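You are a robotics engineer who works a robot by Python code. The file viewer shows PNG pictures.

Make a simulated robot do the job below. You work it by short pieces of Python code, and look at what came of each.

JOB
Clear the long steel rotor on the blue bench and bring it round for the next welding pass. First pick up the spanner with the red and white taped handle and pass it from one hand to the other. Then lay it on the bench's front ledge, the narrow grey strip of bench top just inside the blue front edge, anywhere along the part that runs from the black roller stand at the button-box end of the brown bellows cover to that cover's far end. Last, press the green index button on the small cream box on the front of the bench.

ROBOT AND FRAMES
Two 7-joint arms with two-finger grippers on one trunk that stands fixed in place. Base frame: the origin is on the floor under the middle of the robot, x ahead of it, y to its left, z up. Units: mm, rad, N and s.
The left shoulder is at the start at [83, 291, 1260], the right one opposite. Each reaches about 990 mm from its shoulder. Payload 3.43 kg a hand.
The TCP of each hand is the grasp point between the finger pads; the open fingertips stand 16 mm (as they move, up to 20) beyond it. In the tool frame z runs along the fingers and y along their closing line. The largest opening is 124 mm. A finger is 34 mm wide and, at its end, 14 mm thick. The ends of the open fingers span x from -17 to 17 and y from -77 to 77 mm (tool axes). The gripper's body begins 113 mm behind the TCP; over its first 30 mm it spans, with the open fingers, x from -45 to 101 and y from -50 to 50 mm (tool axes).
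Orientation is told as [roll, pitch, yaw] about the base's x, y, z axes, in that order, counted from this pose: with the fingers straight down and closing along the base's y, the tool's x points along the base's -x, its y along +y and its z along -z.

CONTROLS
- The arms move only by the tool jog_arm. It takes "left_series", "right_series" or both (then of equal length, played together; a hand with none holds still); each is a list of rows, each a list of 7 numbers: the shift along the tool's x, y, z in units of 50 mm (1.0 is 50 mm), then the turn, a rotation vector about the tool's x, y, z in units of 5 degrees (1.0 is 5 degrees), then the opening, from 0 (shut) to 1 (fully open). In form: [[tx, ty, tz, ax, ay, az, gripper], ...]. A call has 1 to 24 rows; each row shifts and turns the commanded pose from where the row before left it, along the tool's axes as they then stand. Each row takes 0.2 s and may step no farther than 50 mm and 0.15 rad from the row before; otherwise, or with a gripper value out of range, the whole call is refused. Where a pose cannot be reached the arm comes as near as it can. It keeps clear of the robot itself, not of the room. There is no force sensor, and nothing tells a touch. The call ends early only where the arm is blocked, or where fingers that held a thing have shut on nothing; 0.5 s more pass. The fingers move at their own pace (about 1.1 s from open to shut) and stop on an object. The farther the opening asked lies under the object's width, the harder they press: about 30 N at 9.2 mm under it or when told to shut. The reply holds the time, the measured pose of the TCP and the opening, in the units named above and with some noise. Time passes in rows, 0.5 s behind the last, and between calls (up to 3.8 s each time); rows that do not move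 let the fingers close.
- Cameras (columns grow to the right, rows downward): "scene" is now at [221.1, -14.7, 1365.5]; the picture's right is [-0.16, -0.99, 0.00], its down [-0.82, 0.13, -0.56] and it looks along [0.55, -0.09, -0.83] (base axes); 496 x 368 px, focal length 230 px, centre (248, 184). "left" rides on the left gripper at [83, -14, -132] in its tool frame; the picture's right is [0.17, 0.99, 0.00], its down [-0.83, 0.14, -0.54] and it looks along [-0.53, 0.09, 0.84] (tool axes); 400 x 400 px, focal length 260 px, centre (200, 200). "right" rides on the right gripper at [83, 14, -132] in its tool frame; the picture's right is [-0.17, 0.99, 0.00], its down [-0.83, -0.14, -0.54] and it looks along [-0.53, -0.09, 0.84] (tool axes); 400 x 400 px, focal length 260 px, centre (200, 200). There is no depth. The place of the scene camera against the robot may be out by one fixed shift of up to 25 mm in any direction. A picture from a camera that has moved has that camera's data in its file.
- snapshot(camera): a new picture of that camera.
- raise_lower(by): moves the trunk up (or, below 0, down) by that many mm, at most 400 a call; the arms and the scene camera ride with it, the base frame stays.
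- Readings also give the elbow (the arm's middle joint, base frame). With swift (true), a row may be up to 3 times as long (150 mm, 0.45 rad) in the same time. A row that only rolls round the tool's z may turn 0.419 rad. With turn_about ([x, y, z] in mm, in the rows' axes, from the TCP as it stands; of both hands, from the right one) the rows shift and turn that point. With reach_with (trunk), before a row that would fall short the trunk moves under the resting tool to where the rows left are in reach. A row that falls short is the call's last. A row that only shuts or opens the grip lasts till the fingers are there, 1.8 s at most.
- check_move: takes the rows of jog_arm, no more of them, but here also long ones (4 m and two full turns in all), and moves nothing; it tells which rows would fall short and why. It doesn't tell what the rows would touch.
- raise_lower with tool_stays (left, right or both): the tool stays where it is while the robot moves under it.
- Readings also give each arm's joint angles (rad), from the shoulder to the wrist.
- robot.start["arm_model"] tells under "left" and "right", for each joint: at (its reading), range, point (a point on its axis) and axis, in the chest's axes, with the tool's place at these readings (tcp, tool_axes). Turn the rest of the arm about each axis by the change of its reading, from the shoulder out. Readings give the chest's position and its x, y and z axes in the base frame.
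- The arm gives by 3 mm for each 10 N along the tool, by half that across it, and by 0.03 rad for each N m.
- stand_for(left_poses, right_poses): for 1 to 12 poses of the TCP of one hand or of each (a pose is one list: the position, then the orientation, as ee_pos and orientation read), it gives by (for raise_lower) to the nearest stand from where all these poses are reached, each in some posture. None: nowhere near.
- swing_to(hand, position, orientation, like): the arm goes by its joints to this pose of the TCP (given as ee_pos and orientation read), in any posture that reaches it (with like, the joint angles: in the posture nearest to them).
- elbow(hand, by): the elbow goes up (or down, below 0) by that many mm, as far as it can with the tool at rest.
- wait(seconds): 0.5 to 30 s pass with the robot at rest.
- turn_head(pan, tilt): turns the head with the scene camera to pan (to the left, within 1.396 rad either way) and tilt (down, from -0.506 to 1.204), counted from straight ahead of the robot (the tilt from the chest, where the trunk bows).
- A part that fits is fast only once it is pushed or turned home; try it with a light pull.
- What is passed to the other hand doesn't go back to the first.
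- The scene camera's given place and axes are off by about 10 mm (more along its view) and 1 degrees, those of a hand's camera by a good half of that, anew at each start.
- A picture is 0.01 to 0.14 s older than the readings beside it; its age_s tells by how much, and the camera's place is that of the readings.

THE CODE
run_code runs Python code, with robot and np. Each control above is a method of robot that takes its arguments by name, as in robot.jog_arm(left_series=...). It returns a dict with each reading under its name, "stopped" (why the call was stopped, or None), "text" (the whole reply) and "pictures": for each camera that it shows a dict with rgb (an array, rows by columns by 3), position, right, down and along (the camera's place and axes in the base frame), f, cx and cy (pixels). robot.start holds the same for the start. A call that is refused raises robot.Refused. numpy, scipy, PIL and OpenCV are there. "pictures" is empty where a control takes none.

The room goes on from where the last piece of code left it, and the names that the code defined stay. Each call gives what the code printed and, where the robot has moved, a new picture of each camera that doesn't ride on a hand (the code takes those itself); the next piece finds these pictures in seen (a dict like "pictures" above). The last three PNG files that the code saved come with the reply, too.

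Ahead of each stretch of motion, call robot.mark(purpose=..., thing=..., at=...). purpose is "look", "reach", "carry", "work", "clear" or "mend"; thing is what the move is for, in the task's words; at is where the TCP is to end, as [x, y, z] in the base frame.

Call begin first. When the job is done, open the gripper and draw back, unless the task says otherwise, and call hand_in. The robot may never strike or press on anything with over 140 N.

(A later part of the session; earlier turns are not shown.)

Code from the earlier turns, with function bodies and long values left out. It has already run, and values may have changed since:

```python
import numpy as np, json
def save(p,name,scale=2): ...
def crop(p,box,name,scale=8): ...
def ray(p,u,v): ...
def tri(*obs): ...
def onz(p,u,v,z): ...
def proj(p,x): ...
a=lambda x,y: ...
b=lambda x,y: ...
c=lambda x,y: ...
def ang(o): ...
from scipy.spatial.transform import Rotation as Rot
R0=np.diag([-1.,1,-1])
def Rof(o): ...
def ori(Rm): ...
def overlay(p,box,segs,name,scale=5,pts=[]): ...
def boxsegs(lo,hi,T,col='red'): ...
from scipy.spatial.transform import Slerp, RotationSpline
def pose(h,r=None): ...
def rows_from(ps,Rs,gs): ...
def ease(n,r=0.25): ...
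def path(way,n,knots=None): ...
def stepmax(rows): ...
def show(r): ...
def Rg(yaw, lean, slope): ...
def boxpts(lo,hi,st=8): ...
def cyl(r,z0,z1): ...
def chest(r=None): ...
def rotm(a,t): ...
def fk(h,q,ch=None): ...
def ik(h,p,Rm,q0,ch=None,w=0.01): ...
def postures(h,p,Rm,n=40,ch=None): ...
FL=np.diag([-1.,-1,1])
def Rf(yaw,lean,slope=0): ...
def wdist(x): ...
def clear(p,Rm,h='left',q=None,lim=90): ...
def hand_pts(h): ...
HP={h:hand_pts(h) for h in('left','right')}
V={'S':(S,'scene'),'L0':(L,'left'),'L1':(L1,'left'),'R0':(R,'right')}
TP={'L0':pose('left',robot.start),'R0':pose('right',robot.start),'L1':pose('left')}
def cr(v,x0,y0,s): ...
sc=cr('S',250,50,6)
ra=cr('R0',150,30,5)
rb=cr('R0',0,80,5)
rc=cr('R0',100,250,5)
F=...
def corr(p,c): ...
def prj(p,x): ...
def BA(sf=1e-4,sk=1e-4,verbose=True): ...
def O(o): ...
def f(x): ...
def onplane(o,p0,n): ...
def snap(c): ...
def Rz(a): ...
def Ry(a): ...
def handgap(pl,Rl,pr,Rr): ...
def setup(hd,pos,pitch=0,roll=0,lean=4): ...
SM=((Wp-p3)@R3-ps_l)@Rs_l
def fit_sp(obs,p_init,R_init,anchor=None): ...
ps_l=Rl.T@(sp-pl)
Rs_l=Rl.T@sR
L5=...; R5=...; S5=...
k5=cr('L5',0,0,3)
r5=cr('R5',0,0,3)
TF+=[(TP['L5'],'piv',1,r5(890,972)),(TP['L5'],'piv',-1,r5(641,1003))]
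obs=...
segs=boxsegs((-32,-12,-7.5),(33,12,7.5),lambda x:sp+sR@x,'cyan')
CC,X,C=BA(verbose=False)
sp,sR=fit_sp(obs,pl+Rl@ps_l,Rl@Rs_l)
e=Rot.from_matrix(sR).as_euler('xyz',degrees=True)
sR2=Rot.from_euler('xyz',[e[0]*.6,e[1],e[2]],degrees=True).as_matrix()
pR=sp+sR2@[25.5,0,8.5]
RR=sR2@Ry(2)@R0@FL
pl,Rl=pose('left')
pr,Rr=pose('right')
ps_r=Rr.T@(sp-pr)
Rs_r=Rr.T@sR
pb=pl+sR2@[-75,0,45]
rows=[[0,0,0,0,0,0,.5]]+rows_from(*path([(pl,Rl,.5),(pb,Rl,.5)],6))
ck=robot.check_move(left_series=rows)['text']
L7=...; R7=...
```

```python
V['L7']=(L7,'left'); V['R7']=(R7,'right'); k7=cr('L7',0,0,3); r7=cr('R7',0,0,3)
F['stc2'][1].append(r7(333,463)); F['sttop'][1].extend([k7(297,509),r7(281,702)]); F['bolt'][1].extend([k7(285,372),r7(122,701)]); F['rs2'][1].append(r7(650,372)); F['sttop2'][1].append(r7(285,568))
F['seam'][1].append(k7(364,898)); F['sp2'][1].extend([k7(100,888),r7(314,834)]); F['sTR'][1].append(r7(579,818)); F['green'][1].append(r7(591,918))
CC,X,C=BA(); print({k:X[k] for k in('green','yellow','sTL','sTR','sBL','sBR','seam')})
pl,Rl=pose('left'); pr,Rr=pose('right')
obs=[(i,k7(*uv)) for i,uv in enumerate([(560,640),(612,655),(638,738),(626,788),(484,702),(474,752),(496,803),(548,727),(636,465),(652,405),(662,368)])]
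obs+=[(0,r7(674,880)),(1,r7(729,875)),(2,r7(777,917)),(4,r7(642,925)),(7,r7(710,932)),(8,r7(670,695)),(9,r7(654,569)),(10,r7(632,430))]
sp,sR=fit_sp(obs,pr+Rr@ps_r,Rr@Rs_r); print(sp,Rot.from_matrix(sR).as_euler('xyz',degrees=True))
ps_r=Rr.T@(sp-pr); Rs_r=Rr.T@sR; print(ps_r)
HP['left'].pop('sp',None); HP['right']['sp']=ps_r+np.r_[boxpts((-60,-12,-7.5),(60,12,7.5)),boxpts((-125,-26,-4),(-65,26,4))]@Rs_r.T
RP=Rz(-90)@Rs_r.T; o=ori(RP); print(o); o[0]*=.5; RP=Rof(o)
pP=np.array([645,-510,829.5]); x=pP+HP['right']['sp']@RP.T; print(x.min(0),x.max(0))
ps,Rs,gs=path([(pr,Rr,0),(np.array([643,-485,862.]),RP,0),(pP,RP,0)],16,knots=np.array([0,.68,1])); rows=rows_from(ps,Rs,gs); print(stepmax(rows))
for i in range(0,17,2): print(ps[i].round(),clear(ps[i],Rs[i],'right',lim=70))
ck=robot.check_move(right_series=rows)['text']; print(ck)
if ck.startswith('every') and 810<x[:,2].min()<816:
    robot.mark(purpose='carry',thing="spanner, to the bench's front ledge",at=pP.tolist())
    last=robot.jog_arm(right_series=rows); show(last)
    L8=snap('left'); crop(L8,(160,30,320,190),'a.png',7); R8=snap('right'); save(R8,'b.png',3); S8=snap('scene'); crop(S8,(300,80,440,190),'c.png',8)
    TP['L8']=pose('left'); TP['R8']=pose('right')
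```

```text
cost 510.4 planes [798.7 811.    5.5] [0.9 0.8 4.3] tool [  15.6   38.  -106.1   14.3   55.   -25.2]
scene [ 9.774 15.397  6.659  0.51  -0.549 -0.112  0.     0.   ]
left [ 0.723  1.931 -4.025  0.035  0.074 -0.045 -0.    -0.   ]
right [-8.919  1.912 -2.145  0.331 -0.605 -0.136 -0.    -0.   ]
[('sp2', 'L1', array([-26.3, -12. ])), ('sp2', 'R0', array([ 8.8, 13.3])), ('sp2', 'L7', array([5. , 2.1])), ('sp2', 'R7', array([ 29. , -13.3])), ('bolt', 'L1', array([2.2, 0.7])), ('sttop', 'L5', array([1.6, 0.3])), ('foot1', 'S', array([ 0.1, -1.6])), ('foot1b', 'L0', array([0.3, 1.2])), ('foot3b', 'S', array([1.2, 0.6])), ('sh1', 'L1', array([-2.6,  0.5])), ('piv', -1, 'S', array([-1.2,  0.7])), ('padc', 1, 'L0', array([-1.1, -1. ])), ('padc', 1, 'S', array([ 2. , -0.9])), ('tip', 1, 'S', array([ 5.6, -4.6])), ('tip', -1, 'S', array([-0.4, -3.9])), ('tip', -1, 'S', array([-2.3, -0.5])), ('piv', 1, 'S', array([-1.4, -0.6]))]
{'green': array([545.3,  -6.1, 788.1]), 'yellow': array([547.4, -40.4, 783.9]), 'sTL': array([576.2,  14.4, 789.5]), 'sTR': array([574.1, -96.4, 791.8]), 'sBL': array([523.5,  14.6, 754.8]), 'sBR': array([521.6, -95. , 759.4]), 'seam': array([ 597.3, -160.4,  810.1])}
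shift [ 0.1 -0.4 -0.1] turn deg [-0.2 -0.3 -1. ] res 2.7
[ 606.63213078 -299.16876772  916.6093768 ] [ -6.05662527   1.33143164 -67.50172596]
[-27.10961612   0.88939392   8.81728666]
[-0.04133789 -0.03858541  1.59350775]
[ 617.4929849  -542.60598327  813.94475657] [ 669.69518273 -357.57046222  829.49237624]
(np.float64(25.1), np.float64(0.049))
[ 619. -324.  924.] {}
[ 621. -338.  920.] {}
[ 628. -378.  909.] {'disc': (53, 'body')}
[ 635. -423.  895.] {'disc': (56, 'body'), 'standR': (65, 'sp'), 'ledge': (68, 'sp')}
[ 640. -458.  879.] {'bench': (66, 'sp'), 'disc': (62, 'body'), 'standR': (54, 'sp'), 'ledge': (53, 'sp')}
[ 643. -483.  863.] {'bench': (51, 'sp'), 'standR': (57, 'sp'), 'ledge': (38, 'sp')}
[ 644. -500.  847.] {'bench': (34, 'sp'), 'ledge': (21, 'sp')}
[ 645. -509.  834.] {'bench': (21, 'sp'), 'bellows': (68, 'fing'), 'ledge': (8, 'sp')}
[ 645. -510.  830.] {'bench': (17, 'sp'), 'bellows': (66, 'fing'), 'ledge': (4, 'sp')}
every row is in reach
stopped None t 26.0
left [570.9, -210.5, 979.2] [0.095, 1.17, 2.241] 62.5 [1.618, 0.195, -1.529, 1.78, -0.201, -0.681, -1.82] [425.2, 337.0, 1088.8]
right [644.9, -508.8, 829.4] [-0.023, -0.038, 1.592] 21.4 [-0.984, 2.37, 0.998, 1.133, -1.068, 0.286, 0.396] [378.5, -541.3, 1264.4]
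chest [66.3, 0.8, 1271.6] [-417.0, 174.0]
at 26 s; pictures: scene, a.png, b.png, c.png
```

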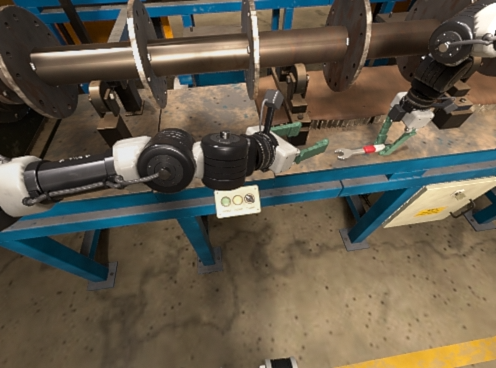

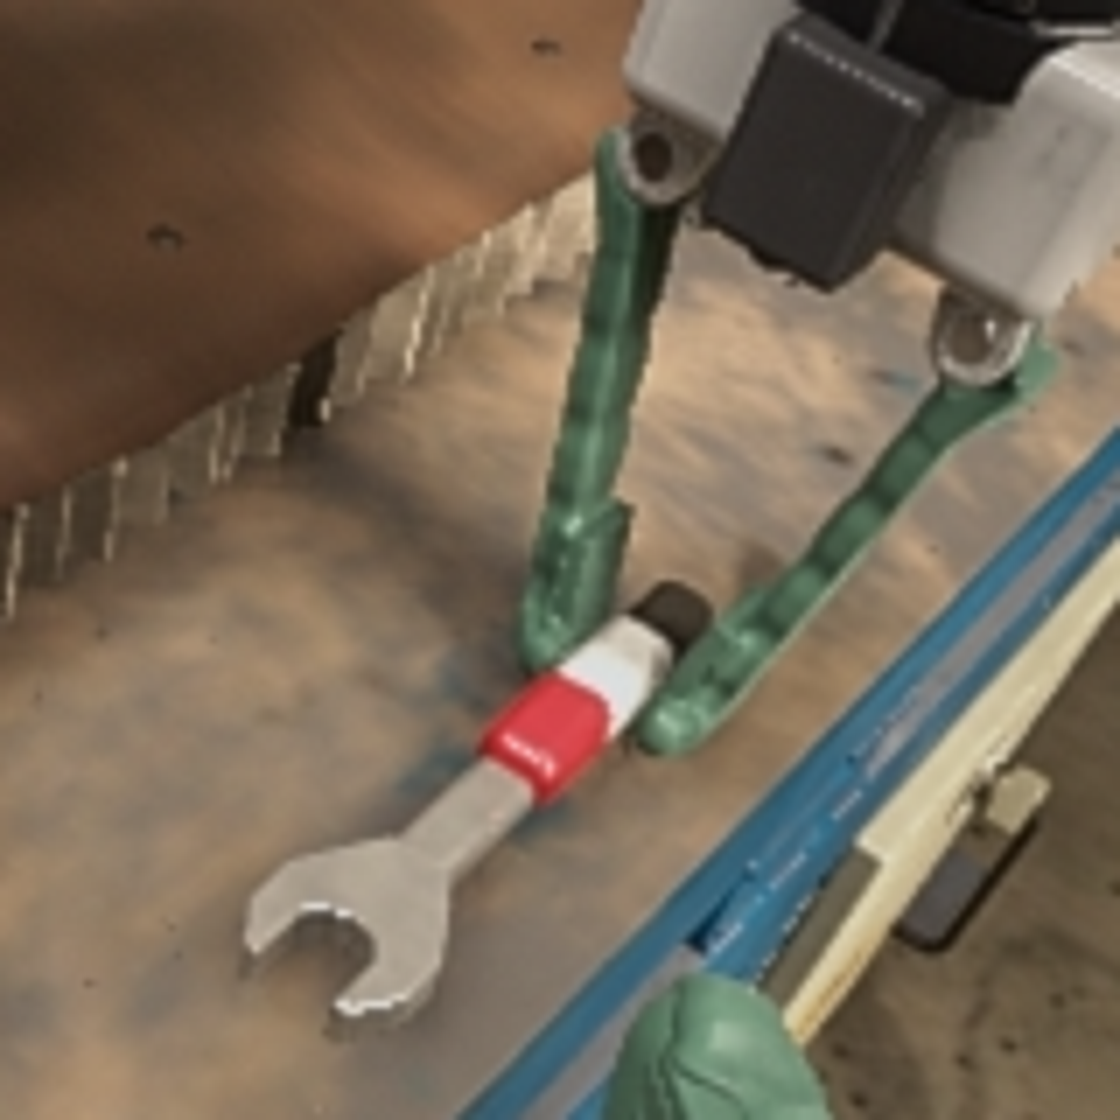

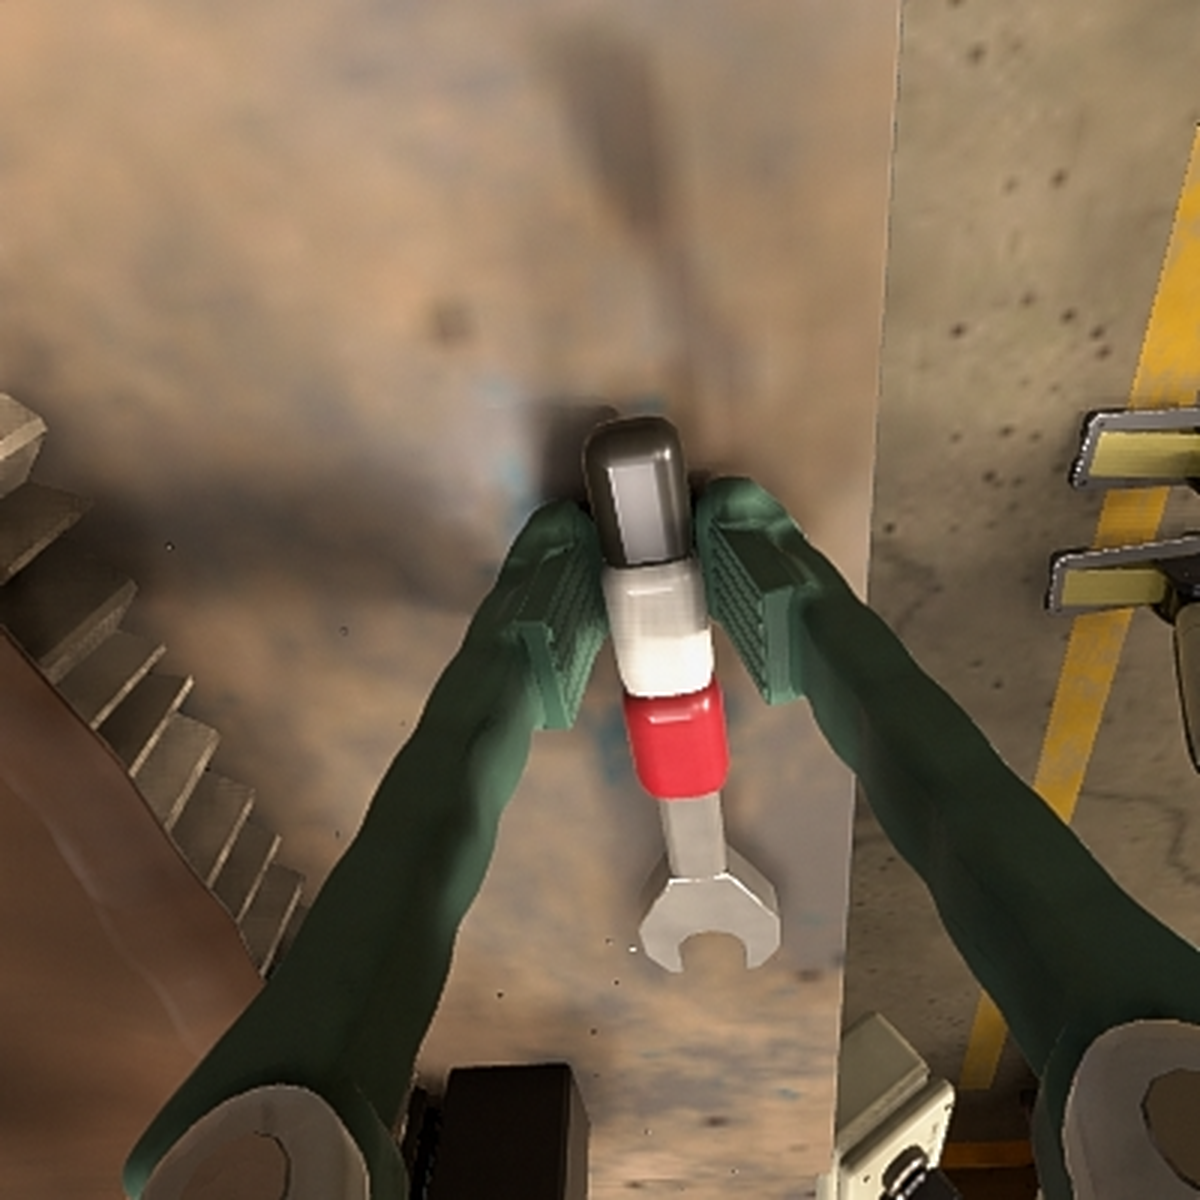

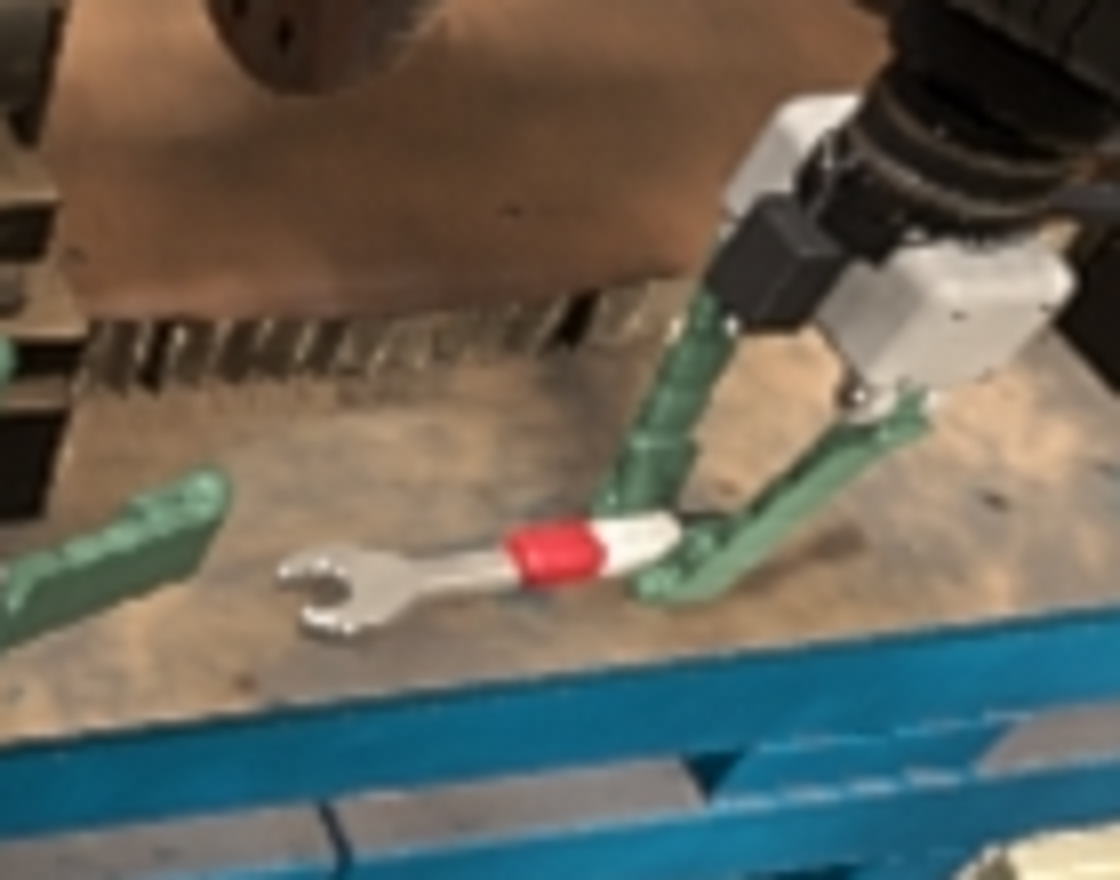

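```python
pr,Rr=pose('right'); p1=pr-[0,0,1.2]; pb=np.array([530,-480,960.])
rows=rows_from([pr,p1,p1,p1,p1],[Rr]*5,[0,0,0,.24,.45])
rows+=rows_from(*path([(p1,Rr,.45),(p1+[-6,2,50],Rr,.5),(pb,Rr,1)],11,knots=np.array([0,.3,1])))
ck=robot.check_move(right_series=rows)['text']; print(ck,stepmax(rows))
if ck.startswith('every'):
    robot.mark(purpose='clear',thing="spanner, laid on the bench's front ledge",at=pb.tolist())
    last=robot.jog_arm(right_series=rows); show(last)
    L9=snap('left'); crop(L9,(160,30,320,190),'a.png',7); R9=snap('right'); save(R9,'b.png',3); S9=snap('scene'); crop(S9,(200,80,460,230),'c.png',6)
    TP['L9']=pose('left'); TP['R9']=pose('right')
HP['right'].pop('sp',None);
```

```text
every row is in reach (np.float64(27.2), np.float64(0.0))
stopped None t 30.1
left [570.8, -210.5, 979.3] [0.095, 1.17, 2.241] 62.5 [1.618, 0.195, -1.525, 1.782, -0.204, -0.681, -1.82] [427.3, 334.1, 1086.9]
right [529.5, -479.7, 961.9] [-0.023, -0.048, 1.587] 121.6 [-0.492, 2.101, 0.838, 1.799, -1.229, 0.232, 0.681] [275.9, -609.4, 1353.1]
chest [65.4, -1.0, 1270.1] [-417.0, 174.0]
at 30 s; pictures: scene, a.png, b.png, c.png
```

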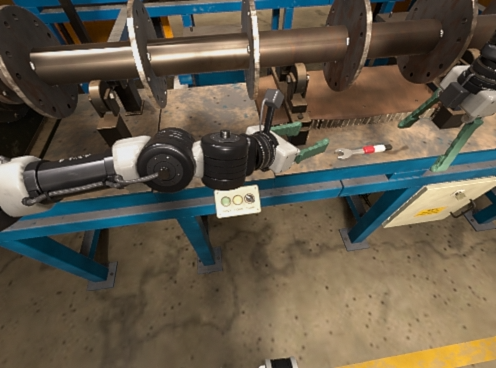

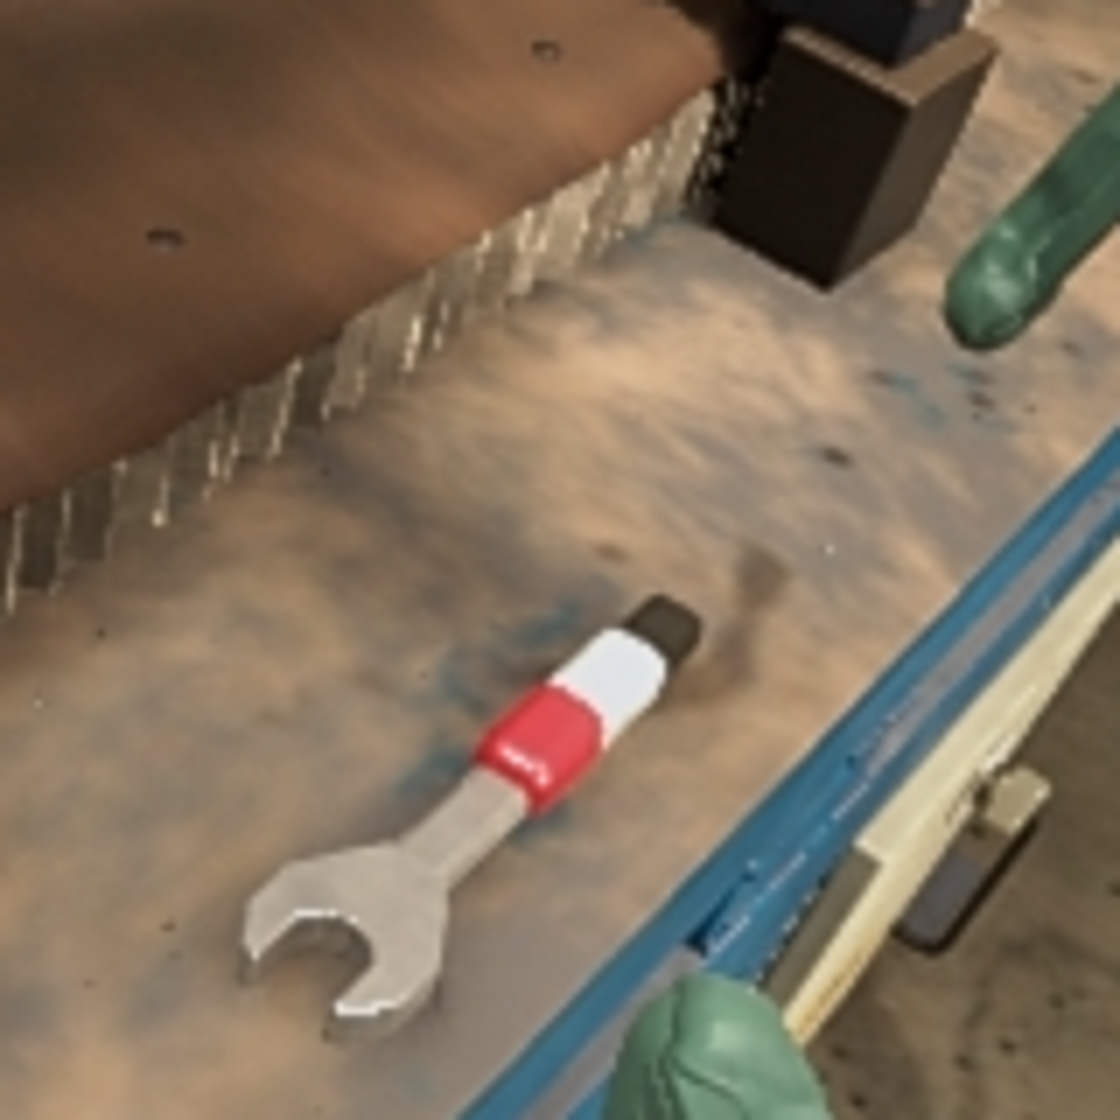

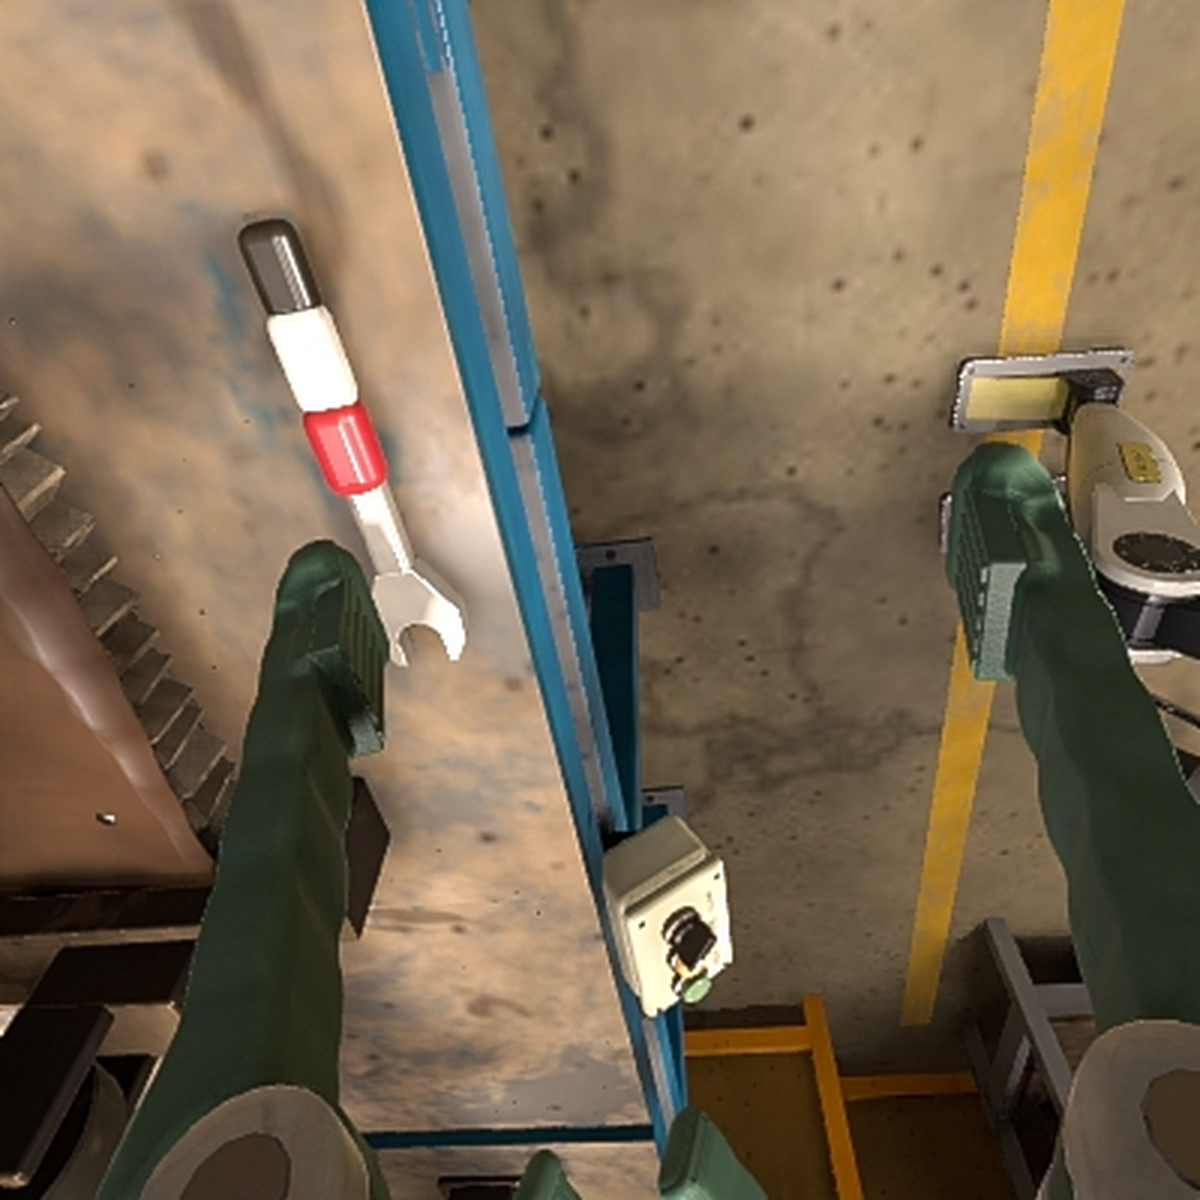

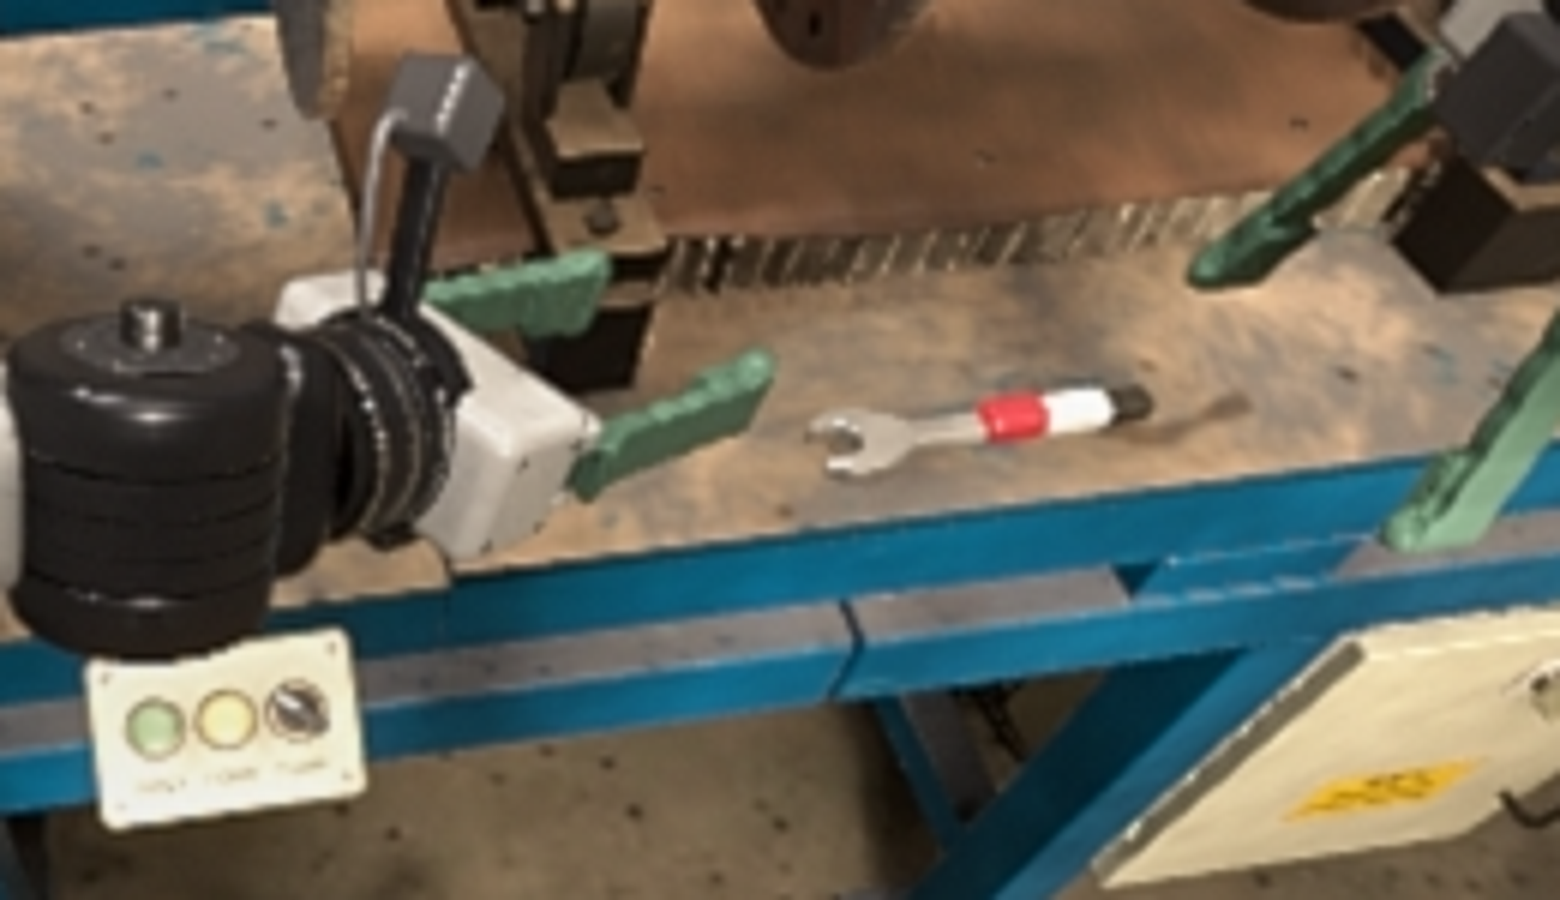

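```python
F['sp2']=('l',F['sp2'][1][:2])
V['R9']=(R9,'right'); r9=cr('R9',0,0,3)
F['green'][1].append(r9(698,991)); F['sTR'][1].append(r9(641,925)); F['sBR'][1].append(r9(717,877)); F['rs2'][1].append(r9(513,684)); F['rs'][1].append(r9(487,837)); F['stc'][1].append(r9(391,833)); F['rivet'][1].append(r9(106,818))
F['rail']=(None,[sc(562,822),ra(245,467),r9(527,427),k7(663,638)])
CC,X,C=BA(); print({k:X[k] for k in('green','yellow','sTL','sTR','sBL','sBR','seam','rail')})
Q=np.array([X[k] for k in('sTL','sTR','sBL','sBR')]); nn=np.linalg.svd(Q-Q.mean(0))[2][2]; nn*=np.sign(nn[2]); print(nn,np.degrees(np.arctan2(-nn[0],nn[2])),(X['green']-Q.mean(0))@nn,(X['yellow']-Q.mean(0))@nn)
print('spanner',onz(*O(r9(265,222)),821),onz(*O(r9(455,658)),821),onz(*O(r9(402,665)),821))
crop(R9,(190,262,255,345),'a.png',14); crop(R7,(160,245,230,325),'b.png',14)
ql0=np.array(last['left_joint angles'])
for roll in (0,-30,-60,-90,30,60,90):
    RB=Rf(0,33)@Rz(roll); pB=X['green']-RB[:,2]*15; q,e=ik('left',pB,RB,ql0); print(roll,q.round(2),round(e,3),fk('left',q)[2][3].round(),clear(pB,RB,q=q))
    pl,Rl=pose('left'); print('   ',round(Rot.from_matrix(Rl.T@RB).magnitude(),2),robot.check_move(left_series=rows_from([pl,pB-RB[:,2]*45,pB+RB[:,2]*10],[Rl,RB,RB],[0,0,0]))['text'])
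```

```text
cost 98.7 planes [798.1 811.3   2.5] [0.8 0.8 4.6] tool [  15.9   38.1 -106.2   14.5   55.1  -25.2]
scene [ 9.331 15.471  6.578  0.521 -0.507 -0.124  0.     0.   ]
left [ 0.806  1.771 -4.36   0.047  0.038 -0.011 -0.    -0.   ]
right [-8.666  1.524 -2.539  0.203 -0.633 -0.223 -0.    -0.   ]
[('stc', 'L1', array([-1.2,  0.1])), ('seam', 'R0', array([1.1, 0.2])), ('bolt', 'R0', array([0.3, 1.3])), ('bolt', 'L1', array([2.2, 0.4])), ('sttop', 'L5', array([1.3, 0.3])), ('foot1', 'S', array([ 0.1, -1.6])), ('foot1b', 'L0', array([0.2, 1.3])), ('foot3b', 'S', array([1.1, 0.6])), ('sh1', 'L1', array([-2.6,  0.5])), ('piv', -1, 'S', array([-1.3,  0.6])), ('padc', 1, 'L0', array([-1.1, -1. ])), ('padc', 1, 'S', array([ 1.9, -0.7])), ('tip', 1, 'S', array([ 5.7, -4.6])), ('tip', -1, 'S', array([-0.3, -3.9])), ('tip', -1, 'S', array([-2.4, -0.4])), ('piv', 1, 'S', array([-1.4, -0.6]))]
{'green': array([544.5,  -5.8, 790. ]), 'yellow': array([546.7, -40.4, 784.9]), 'sTL': array([575.5,  14.3, 790.5]), 'sTR': array([574.2, -95.9, 792.7]), 'sBL': array([522.8,  14.5, 756. ]), 'sBR': array([521.4, -95.4, 759.1]), 'seam': array([ 597.5, -160.3,  810.5]), 'rail': array([ 598.1, -410.5,  687.4])}
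[-0.54202237  0.02686993  0.83993438] 32.83476527319804 16.046271883550705 9.640457902690166
spanner [ 642.6 -544.2  821. ] [ 628.3 -359.6  821. ] [ 653.6 -358.7  821. ]
0 [ 1.02  0.15 -1.13  1.83 -0.06 -1.66 -1.95] 0.0 [279. 319. 929.] {'box': (49, 'fing')}
    1.13 every row is in reach
-30 [ 1.05  0.16 -1.2   1.83  0.15 -1.66 -1.56] 0.0 [287. 322. 934.] {'bench': (88, 'fing'), 'box': (48, 'fing')}
    1.48 every row is in reach
-60 [ 1.08  0.17 -1.28  1.82  0.36 -1.66 -1.18] 0.0 [295. 323. 939.] {'bench': (88, 'fing'), 'box': (48, 'fing')}
    1.89 every row is in reach
-90 [ 1.12  0.16 -1.35  1.81  0.57 -1.67 -0.79] 0.0 [304. 321. 945.] {'bench': (88, 'fing'), 'box': (48, 'fing')}
    2.34 every row is in reach
30 [ 0.99  0.13 -1.05  1.82 -0.28 -1.66 -2.33] 0.0 [272. 313. 924.] {'bench': (88, 'fing'), 'box': (48, 'fing')}
    0.94 every row is in reach
60 [ 1.88 -0.05 -1.89  1.7  -1.42 -0.82 -0.8 ] 0.0 [ 455.  242. 1168.] {'bench': (88, 'fing'), 'box': (48, 'fing')}
    1.0 every row is in reach
90 [ 1.93 -0.07 -1.97  1.71 -1.37 -0.77 -1.29] 0.0 [ 458.  233. 1187.] {'bench': (88, 'fing'), 'box': (48, 'fing')}
    1.28 every row is in reach
at 30 s; pictures: scene, a.png, b.png
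```

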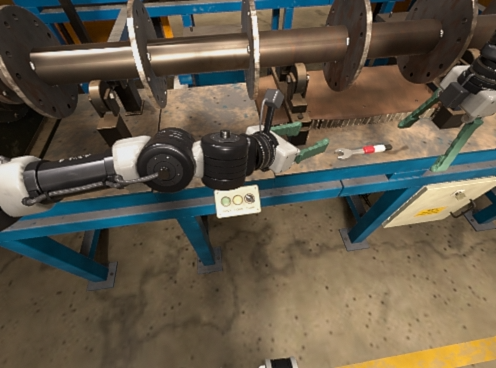

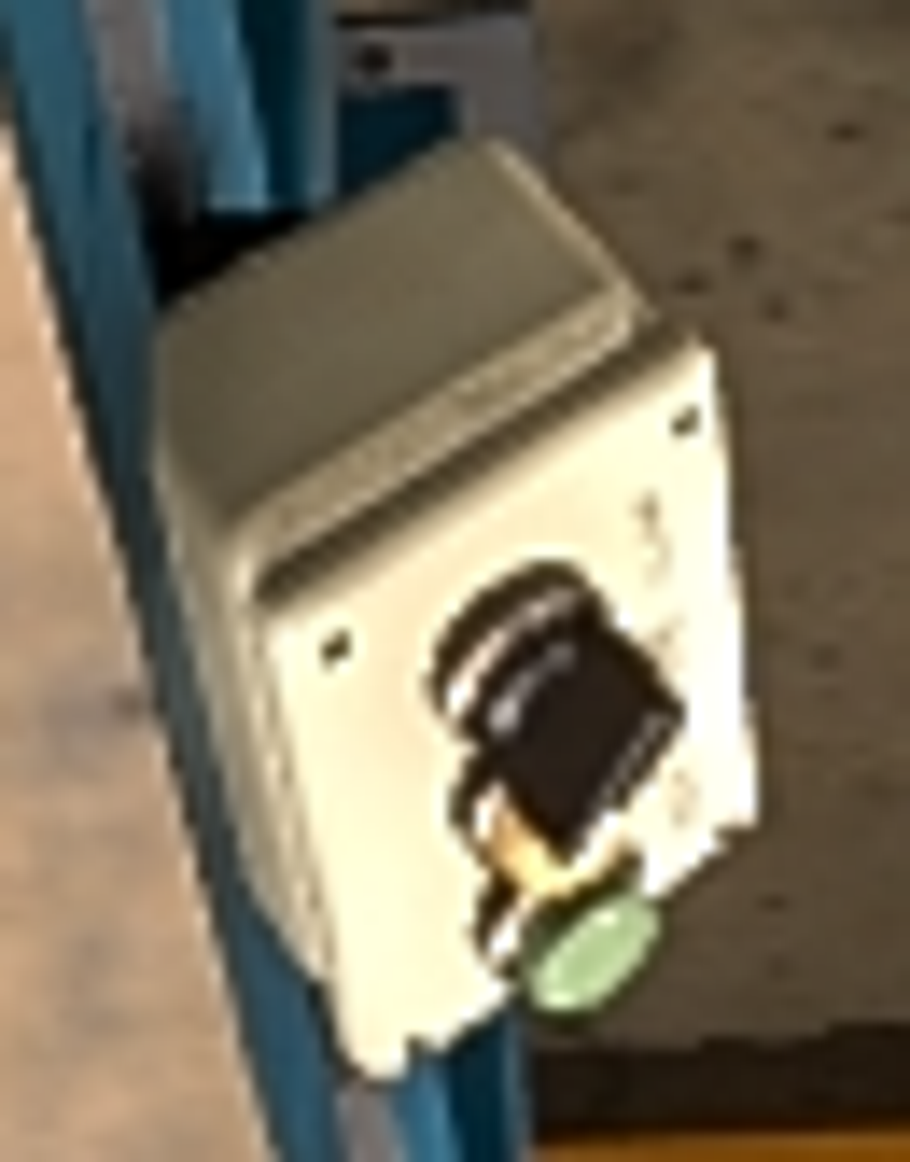

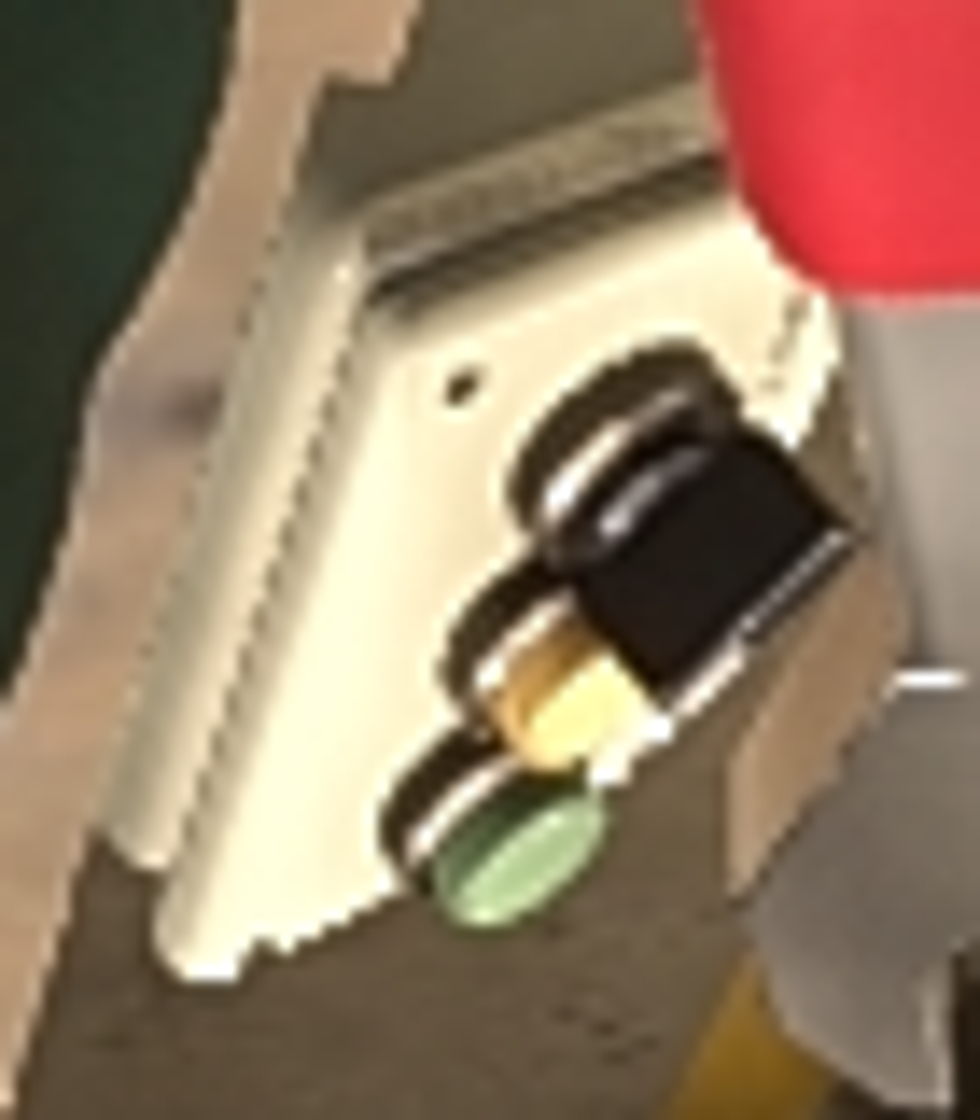

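```python
RB=Rf(0,33.5); G=X['green'].copy(); pl,Rl=pose('left'); pH=G-RB[:,2]*(15+30)
ps,Rs,gs=path([(pl,Rl,.5),(pH-RB[:,2]*35+[0,-22,0],Slerp([0,1],Rot.from_matrix([Rl,RB]))(.88).as_matrix(),0),(pH,RB,0)],16,knots=np.array([0,.8,1])); rows=rows_from(ps,Rs,gs)
print(stepmax(rows),min(min(v[0] for v in clear(ps[i],Rs[i],lim=999).values()) for i in range(17)))
ck=robot.check_move(left_series=rows+[[0,0,.85,0,0,0,0]])['text']; print(ck)
if ck.startswith('every'):
    robot.mark(purpose='reach',thing='green index button',at=pH.tolist())
    last=robot.jog_arm(left_series=rows); show(last); print(pH,ori(RB))
    L10=snap('left'); save(L10,'a.png',3); R10=snap('right'); crop(R10,(185,262,285,385),'b.png',9); S10=snap('scene'); save(S10,'c.png',3)
    TP['L10']=pose('left'); TP['R10']=pose('right')
```

```text
(np.float64(28.6), np.float64(0.103)) 78
every row is in reach
stopped None t 33.5
left [521.6, -6.6, 826.1] [-0.005, 0.588, 3.134] 0.0 [0.894, 0.016, -0.827, 1.868, -0.82, -1.773, -1.52] [244.2, 272.3, 909.4]
right [529.8, -479.9, 961.4] [-0.021, -0.046, 1.592] 121.6 [-0.494, 2.103, 0.838, 1.796, -1.229, 0.234, 0.679] [278.9, -613.2, 1357.3]
chest [65.5, -1.4, 1270.1] [-417.0, 174.0]
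[519.66283566  -5.8        827.52486199] [0.         0.5846853  3.14159265]
at 34 s; pictures: scene, a.png, b.png, c.png
```

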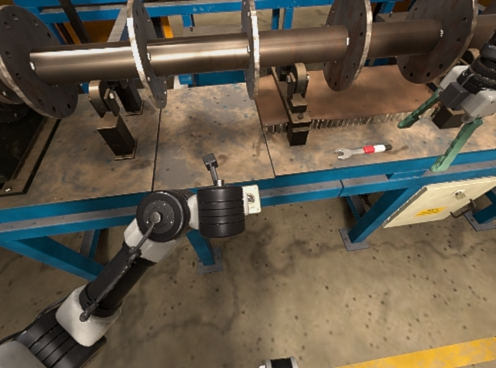

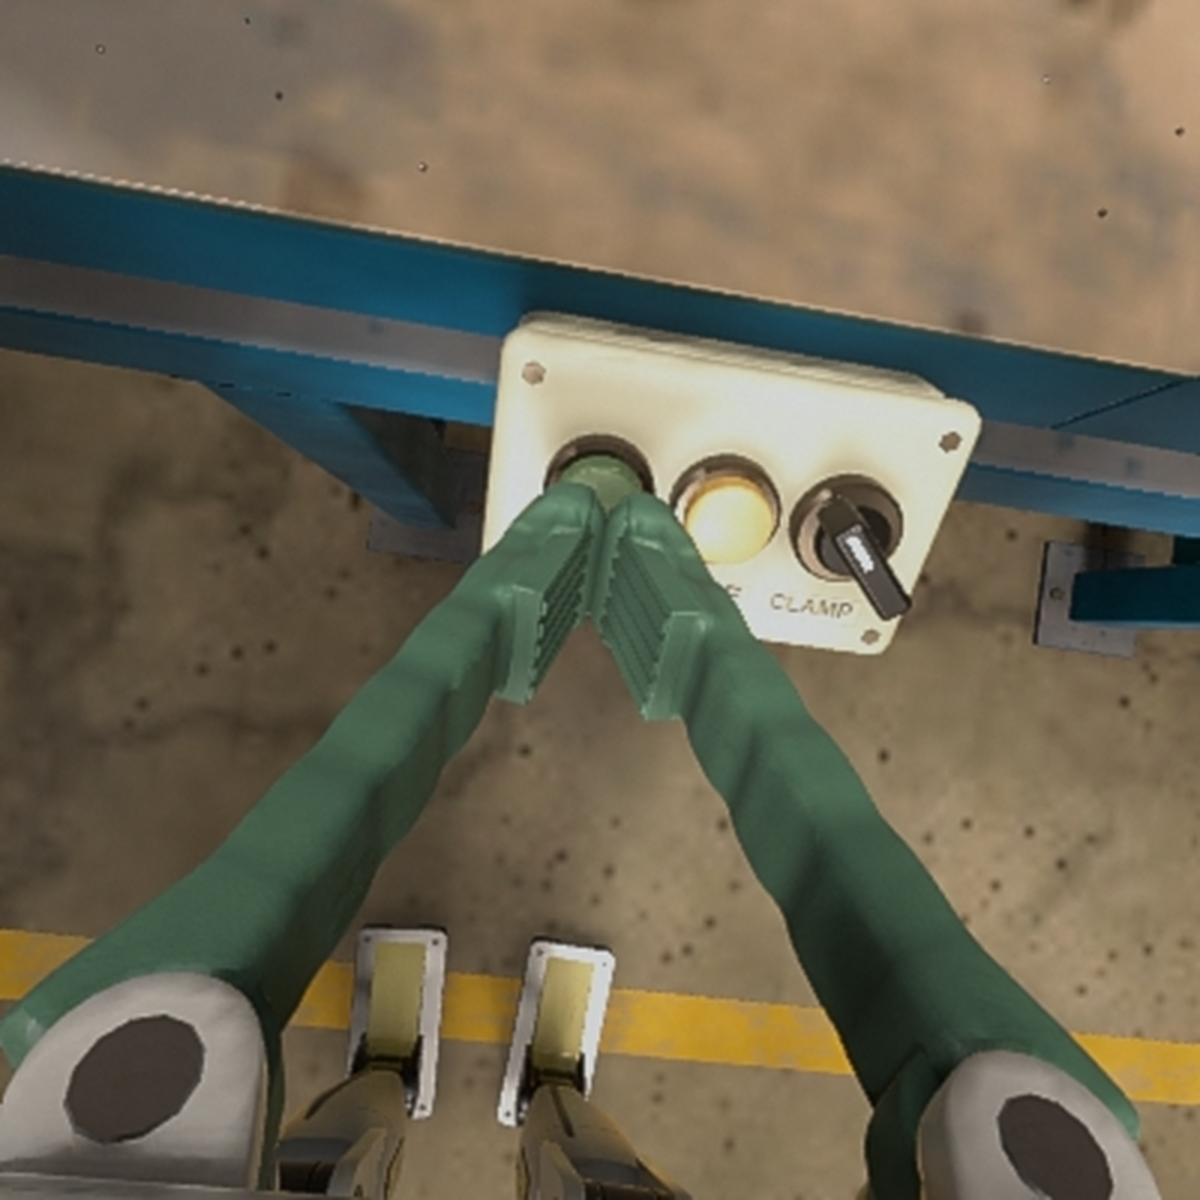

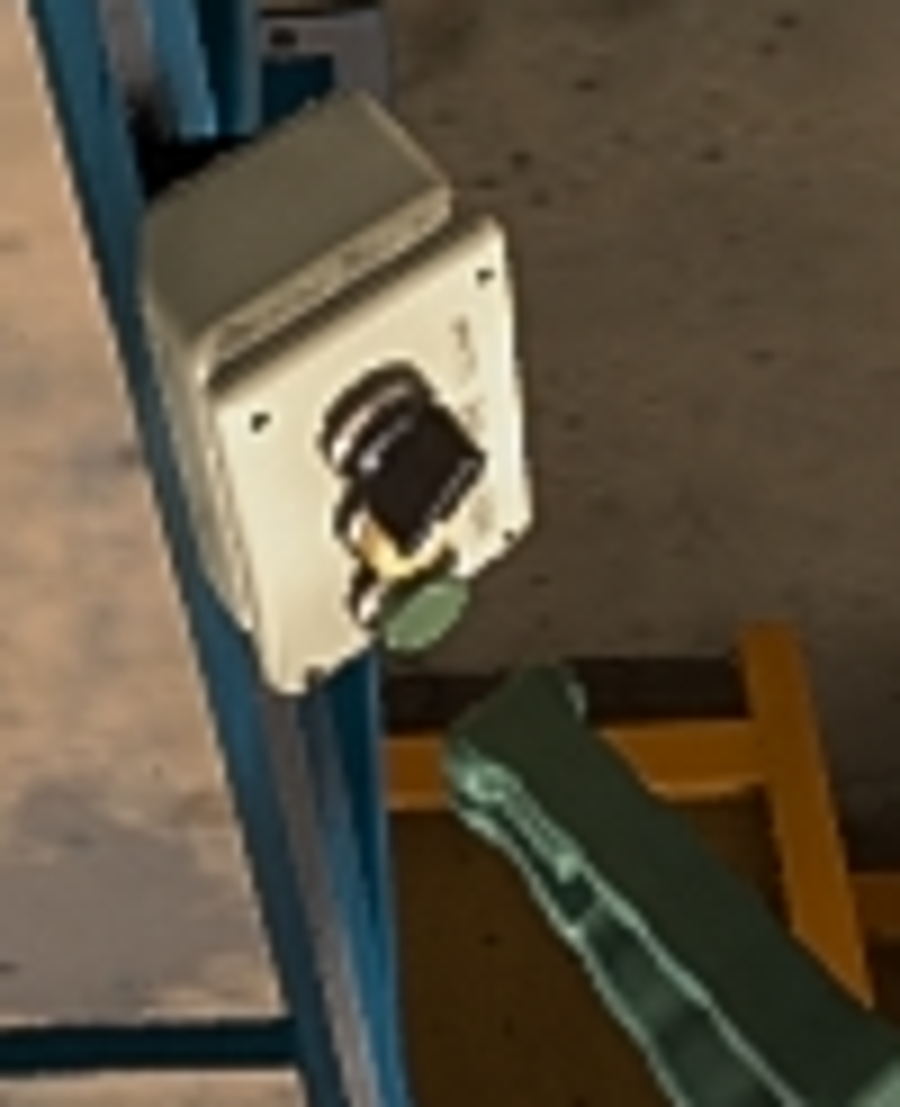

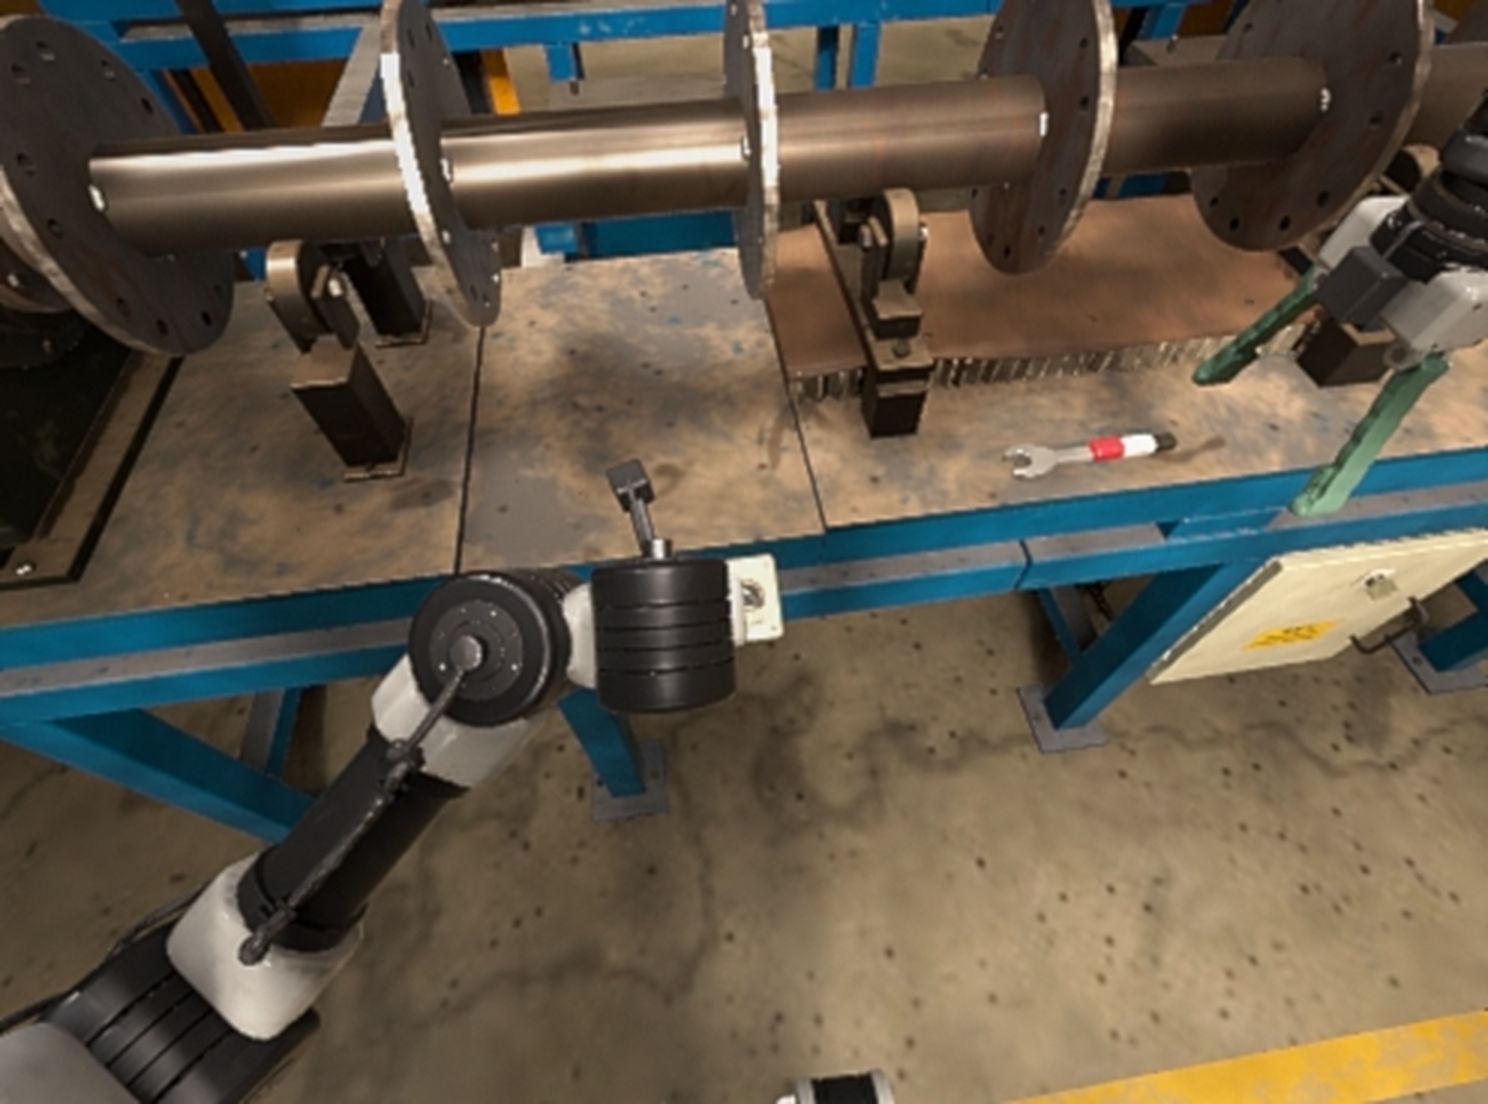

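```python
V['L10']=(L10,'left'); V['R10']=(R10,'right'); ka=cr('L10',0,0,3); rx=cr('R10',185,262,9)
F['sTL'][1].append(ka(533,373)); F['sTR'][1].extend([ka(950,441),rx(260,420)]); F['sBR'][1].extend([ka(870,636),rx(485,274)]); F['green'][1].append(rx(426,615))
CC,X,C=BA(verbose=False); print({k:X[k] for k in('green','yellow','sTL','sTR','sBL','sBR')})
pl,Rl=pose('left'); G=X['green']; print('button in tool',Rl.T@(G-pl))
for o in (rx(445,745),rx(480,700),rx(522,665),rx(426,615)): print((Rl.T@(onplane(o,pl+Rl[:,1]*5,Rl[:,1])-pl)).round(1))
segs=[]
for r_,dz in((11,0),(15,9),(15,16)):
    cs=[G+Rl@[r_*np.cos(t),r_*np.sin(t),dz] for t in np.linspace(0,2*np.pi,37)]; segs+=[(cs[i],cs[i+1],'red') for i in range(36)]
overlay(C['L10'],(150,100,280,220),segs,'a.png',8)
```

```text
cost 100.7 planes [797.7 811.    2.4] [0.8 0.7 4.5] tool [  15.6   38.1 -105.8   14.2   55.1  -24.7]
scene [ 9.313 15.645  7.265  0.544 -0.49  -0.14   0.     0.   ]
left [ 0.773  1.792 -3.85   0.055 -0.003 -0.018 -0.    -0.   ]
right [-8.583  1.33  -2.236  0.187 -0.679 -0.226 -0.    -0.   ]
{'green': array([544.9,  -6. , 789.7]), 'yellow': array([547.1, -40.7, 784.5]), 'sTL': array([575.8,  13.9, 790. ]), 'sTR': array([574.6, -96.3, 792.5]), 'sBL': array([523.2,  14.2, 755.5]), 'sBR': array([521.8, -96. , 759.3])}
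button in tool [-0.80855204 -0.56083978 43.21159222]
[16.   5.  13.9]
[ 3.1  5.  17.1]
[-9.9  5.  17.5]
[ 0.7  5.  40.5]
at 34 s; pictures: a.png
```

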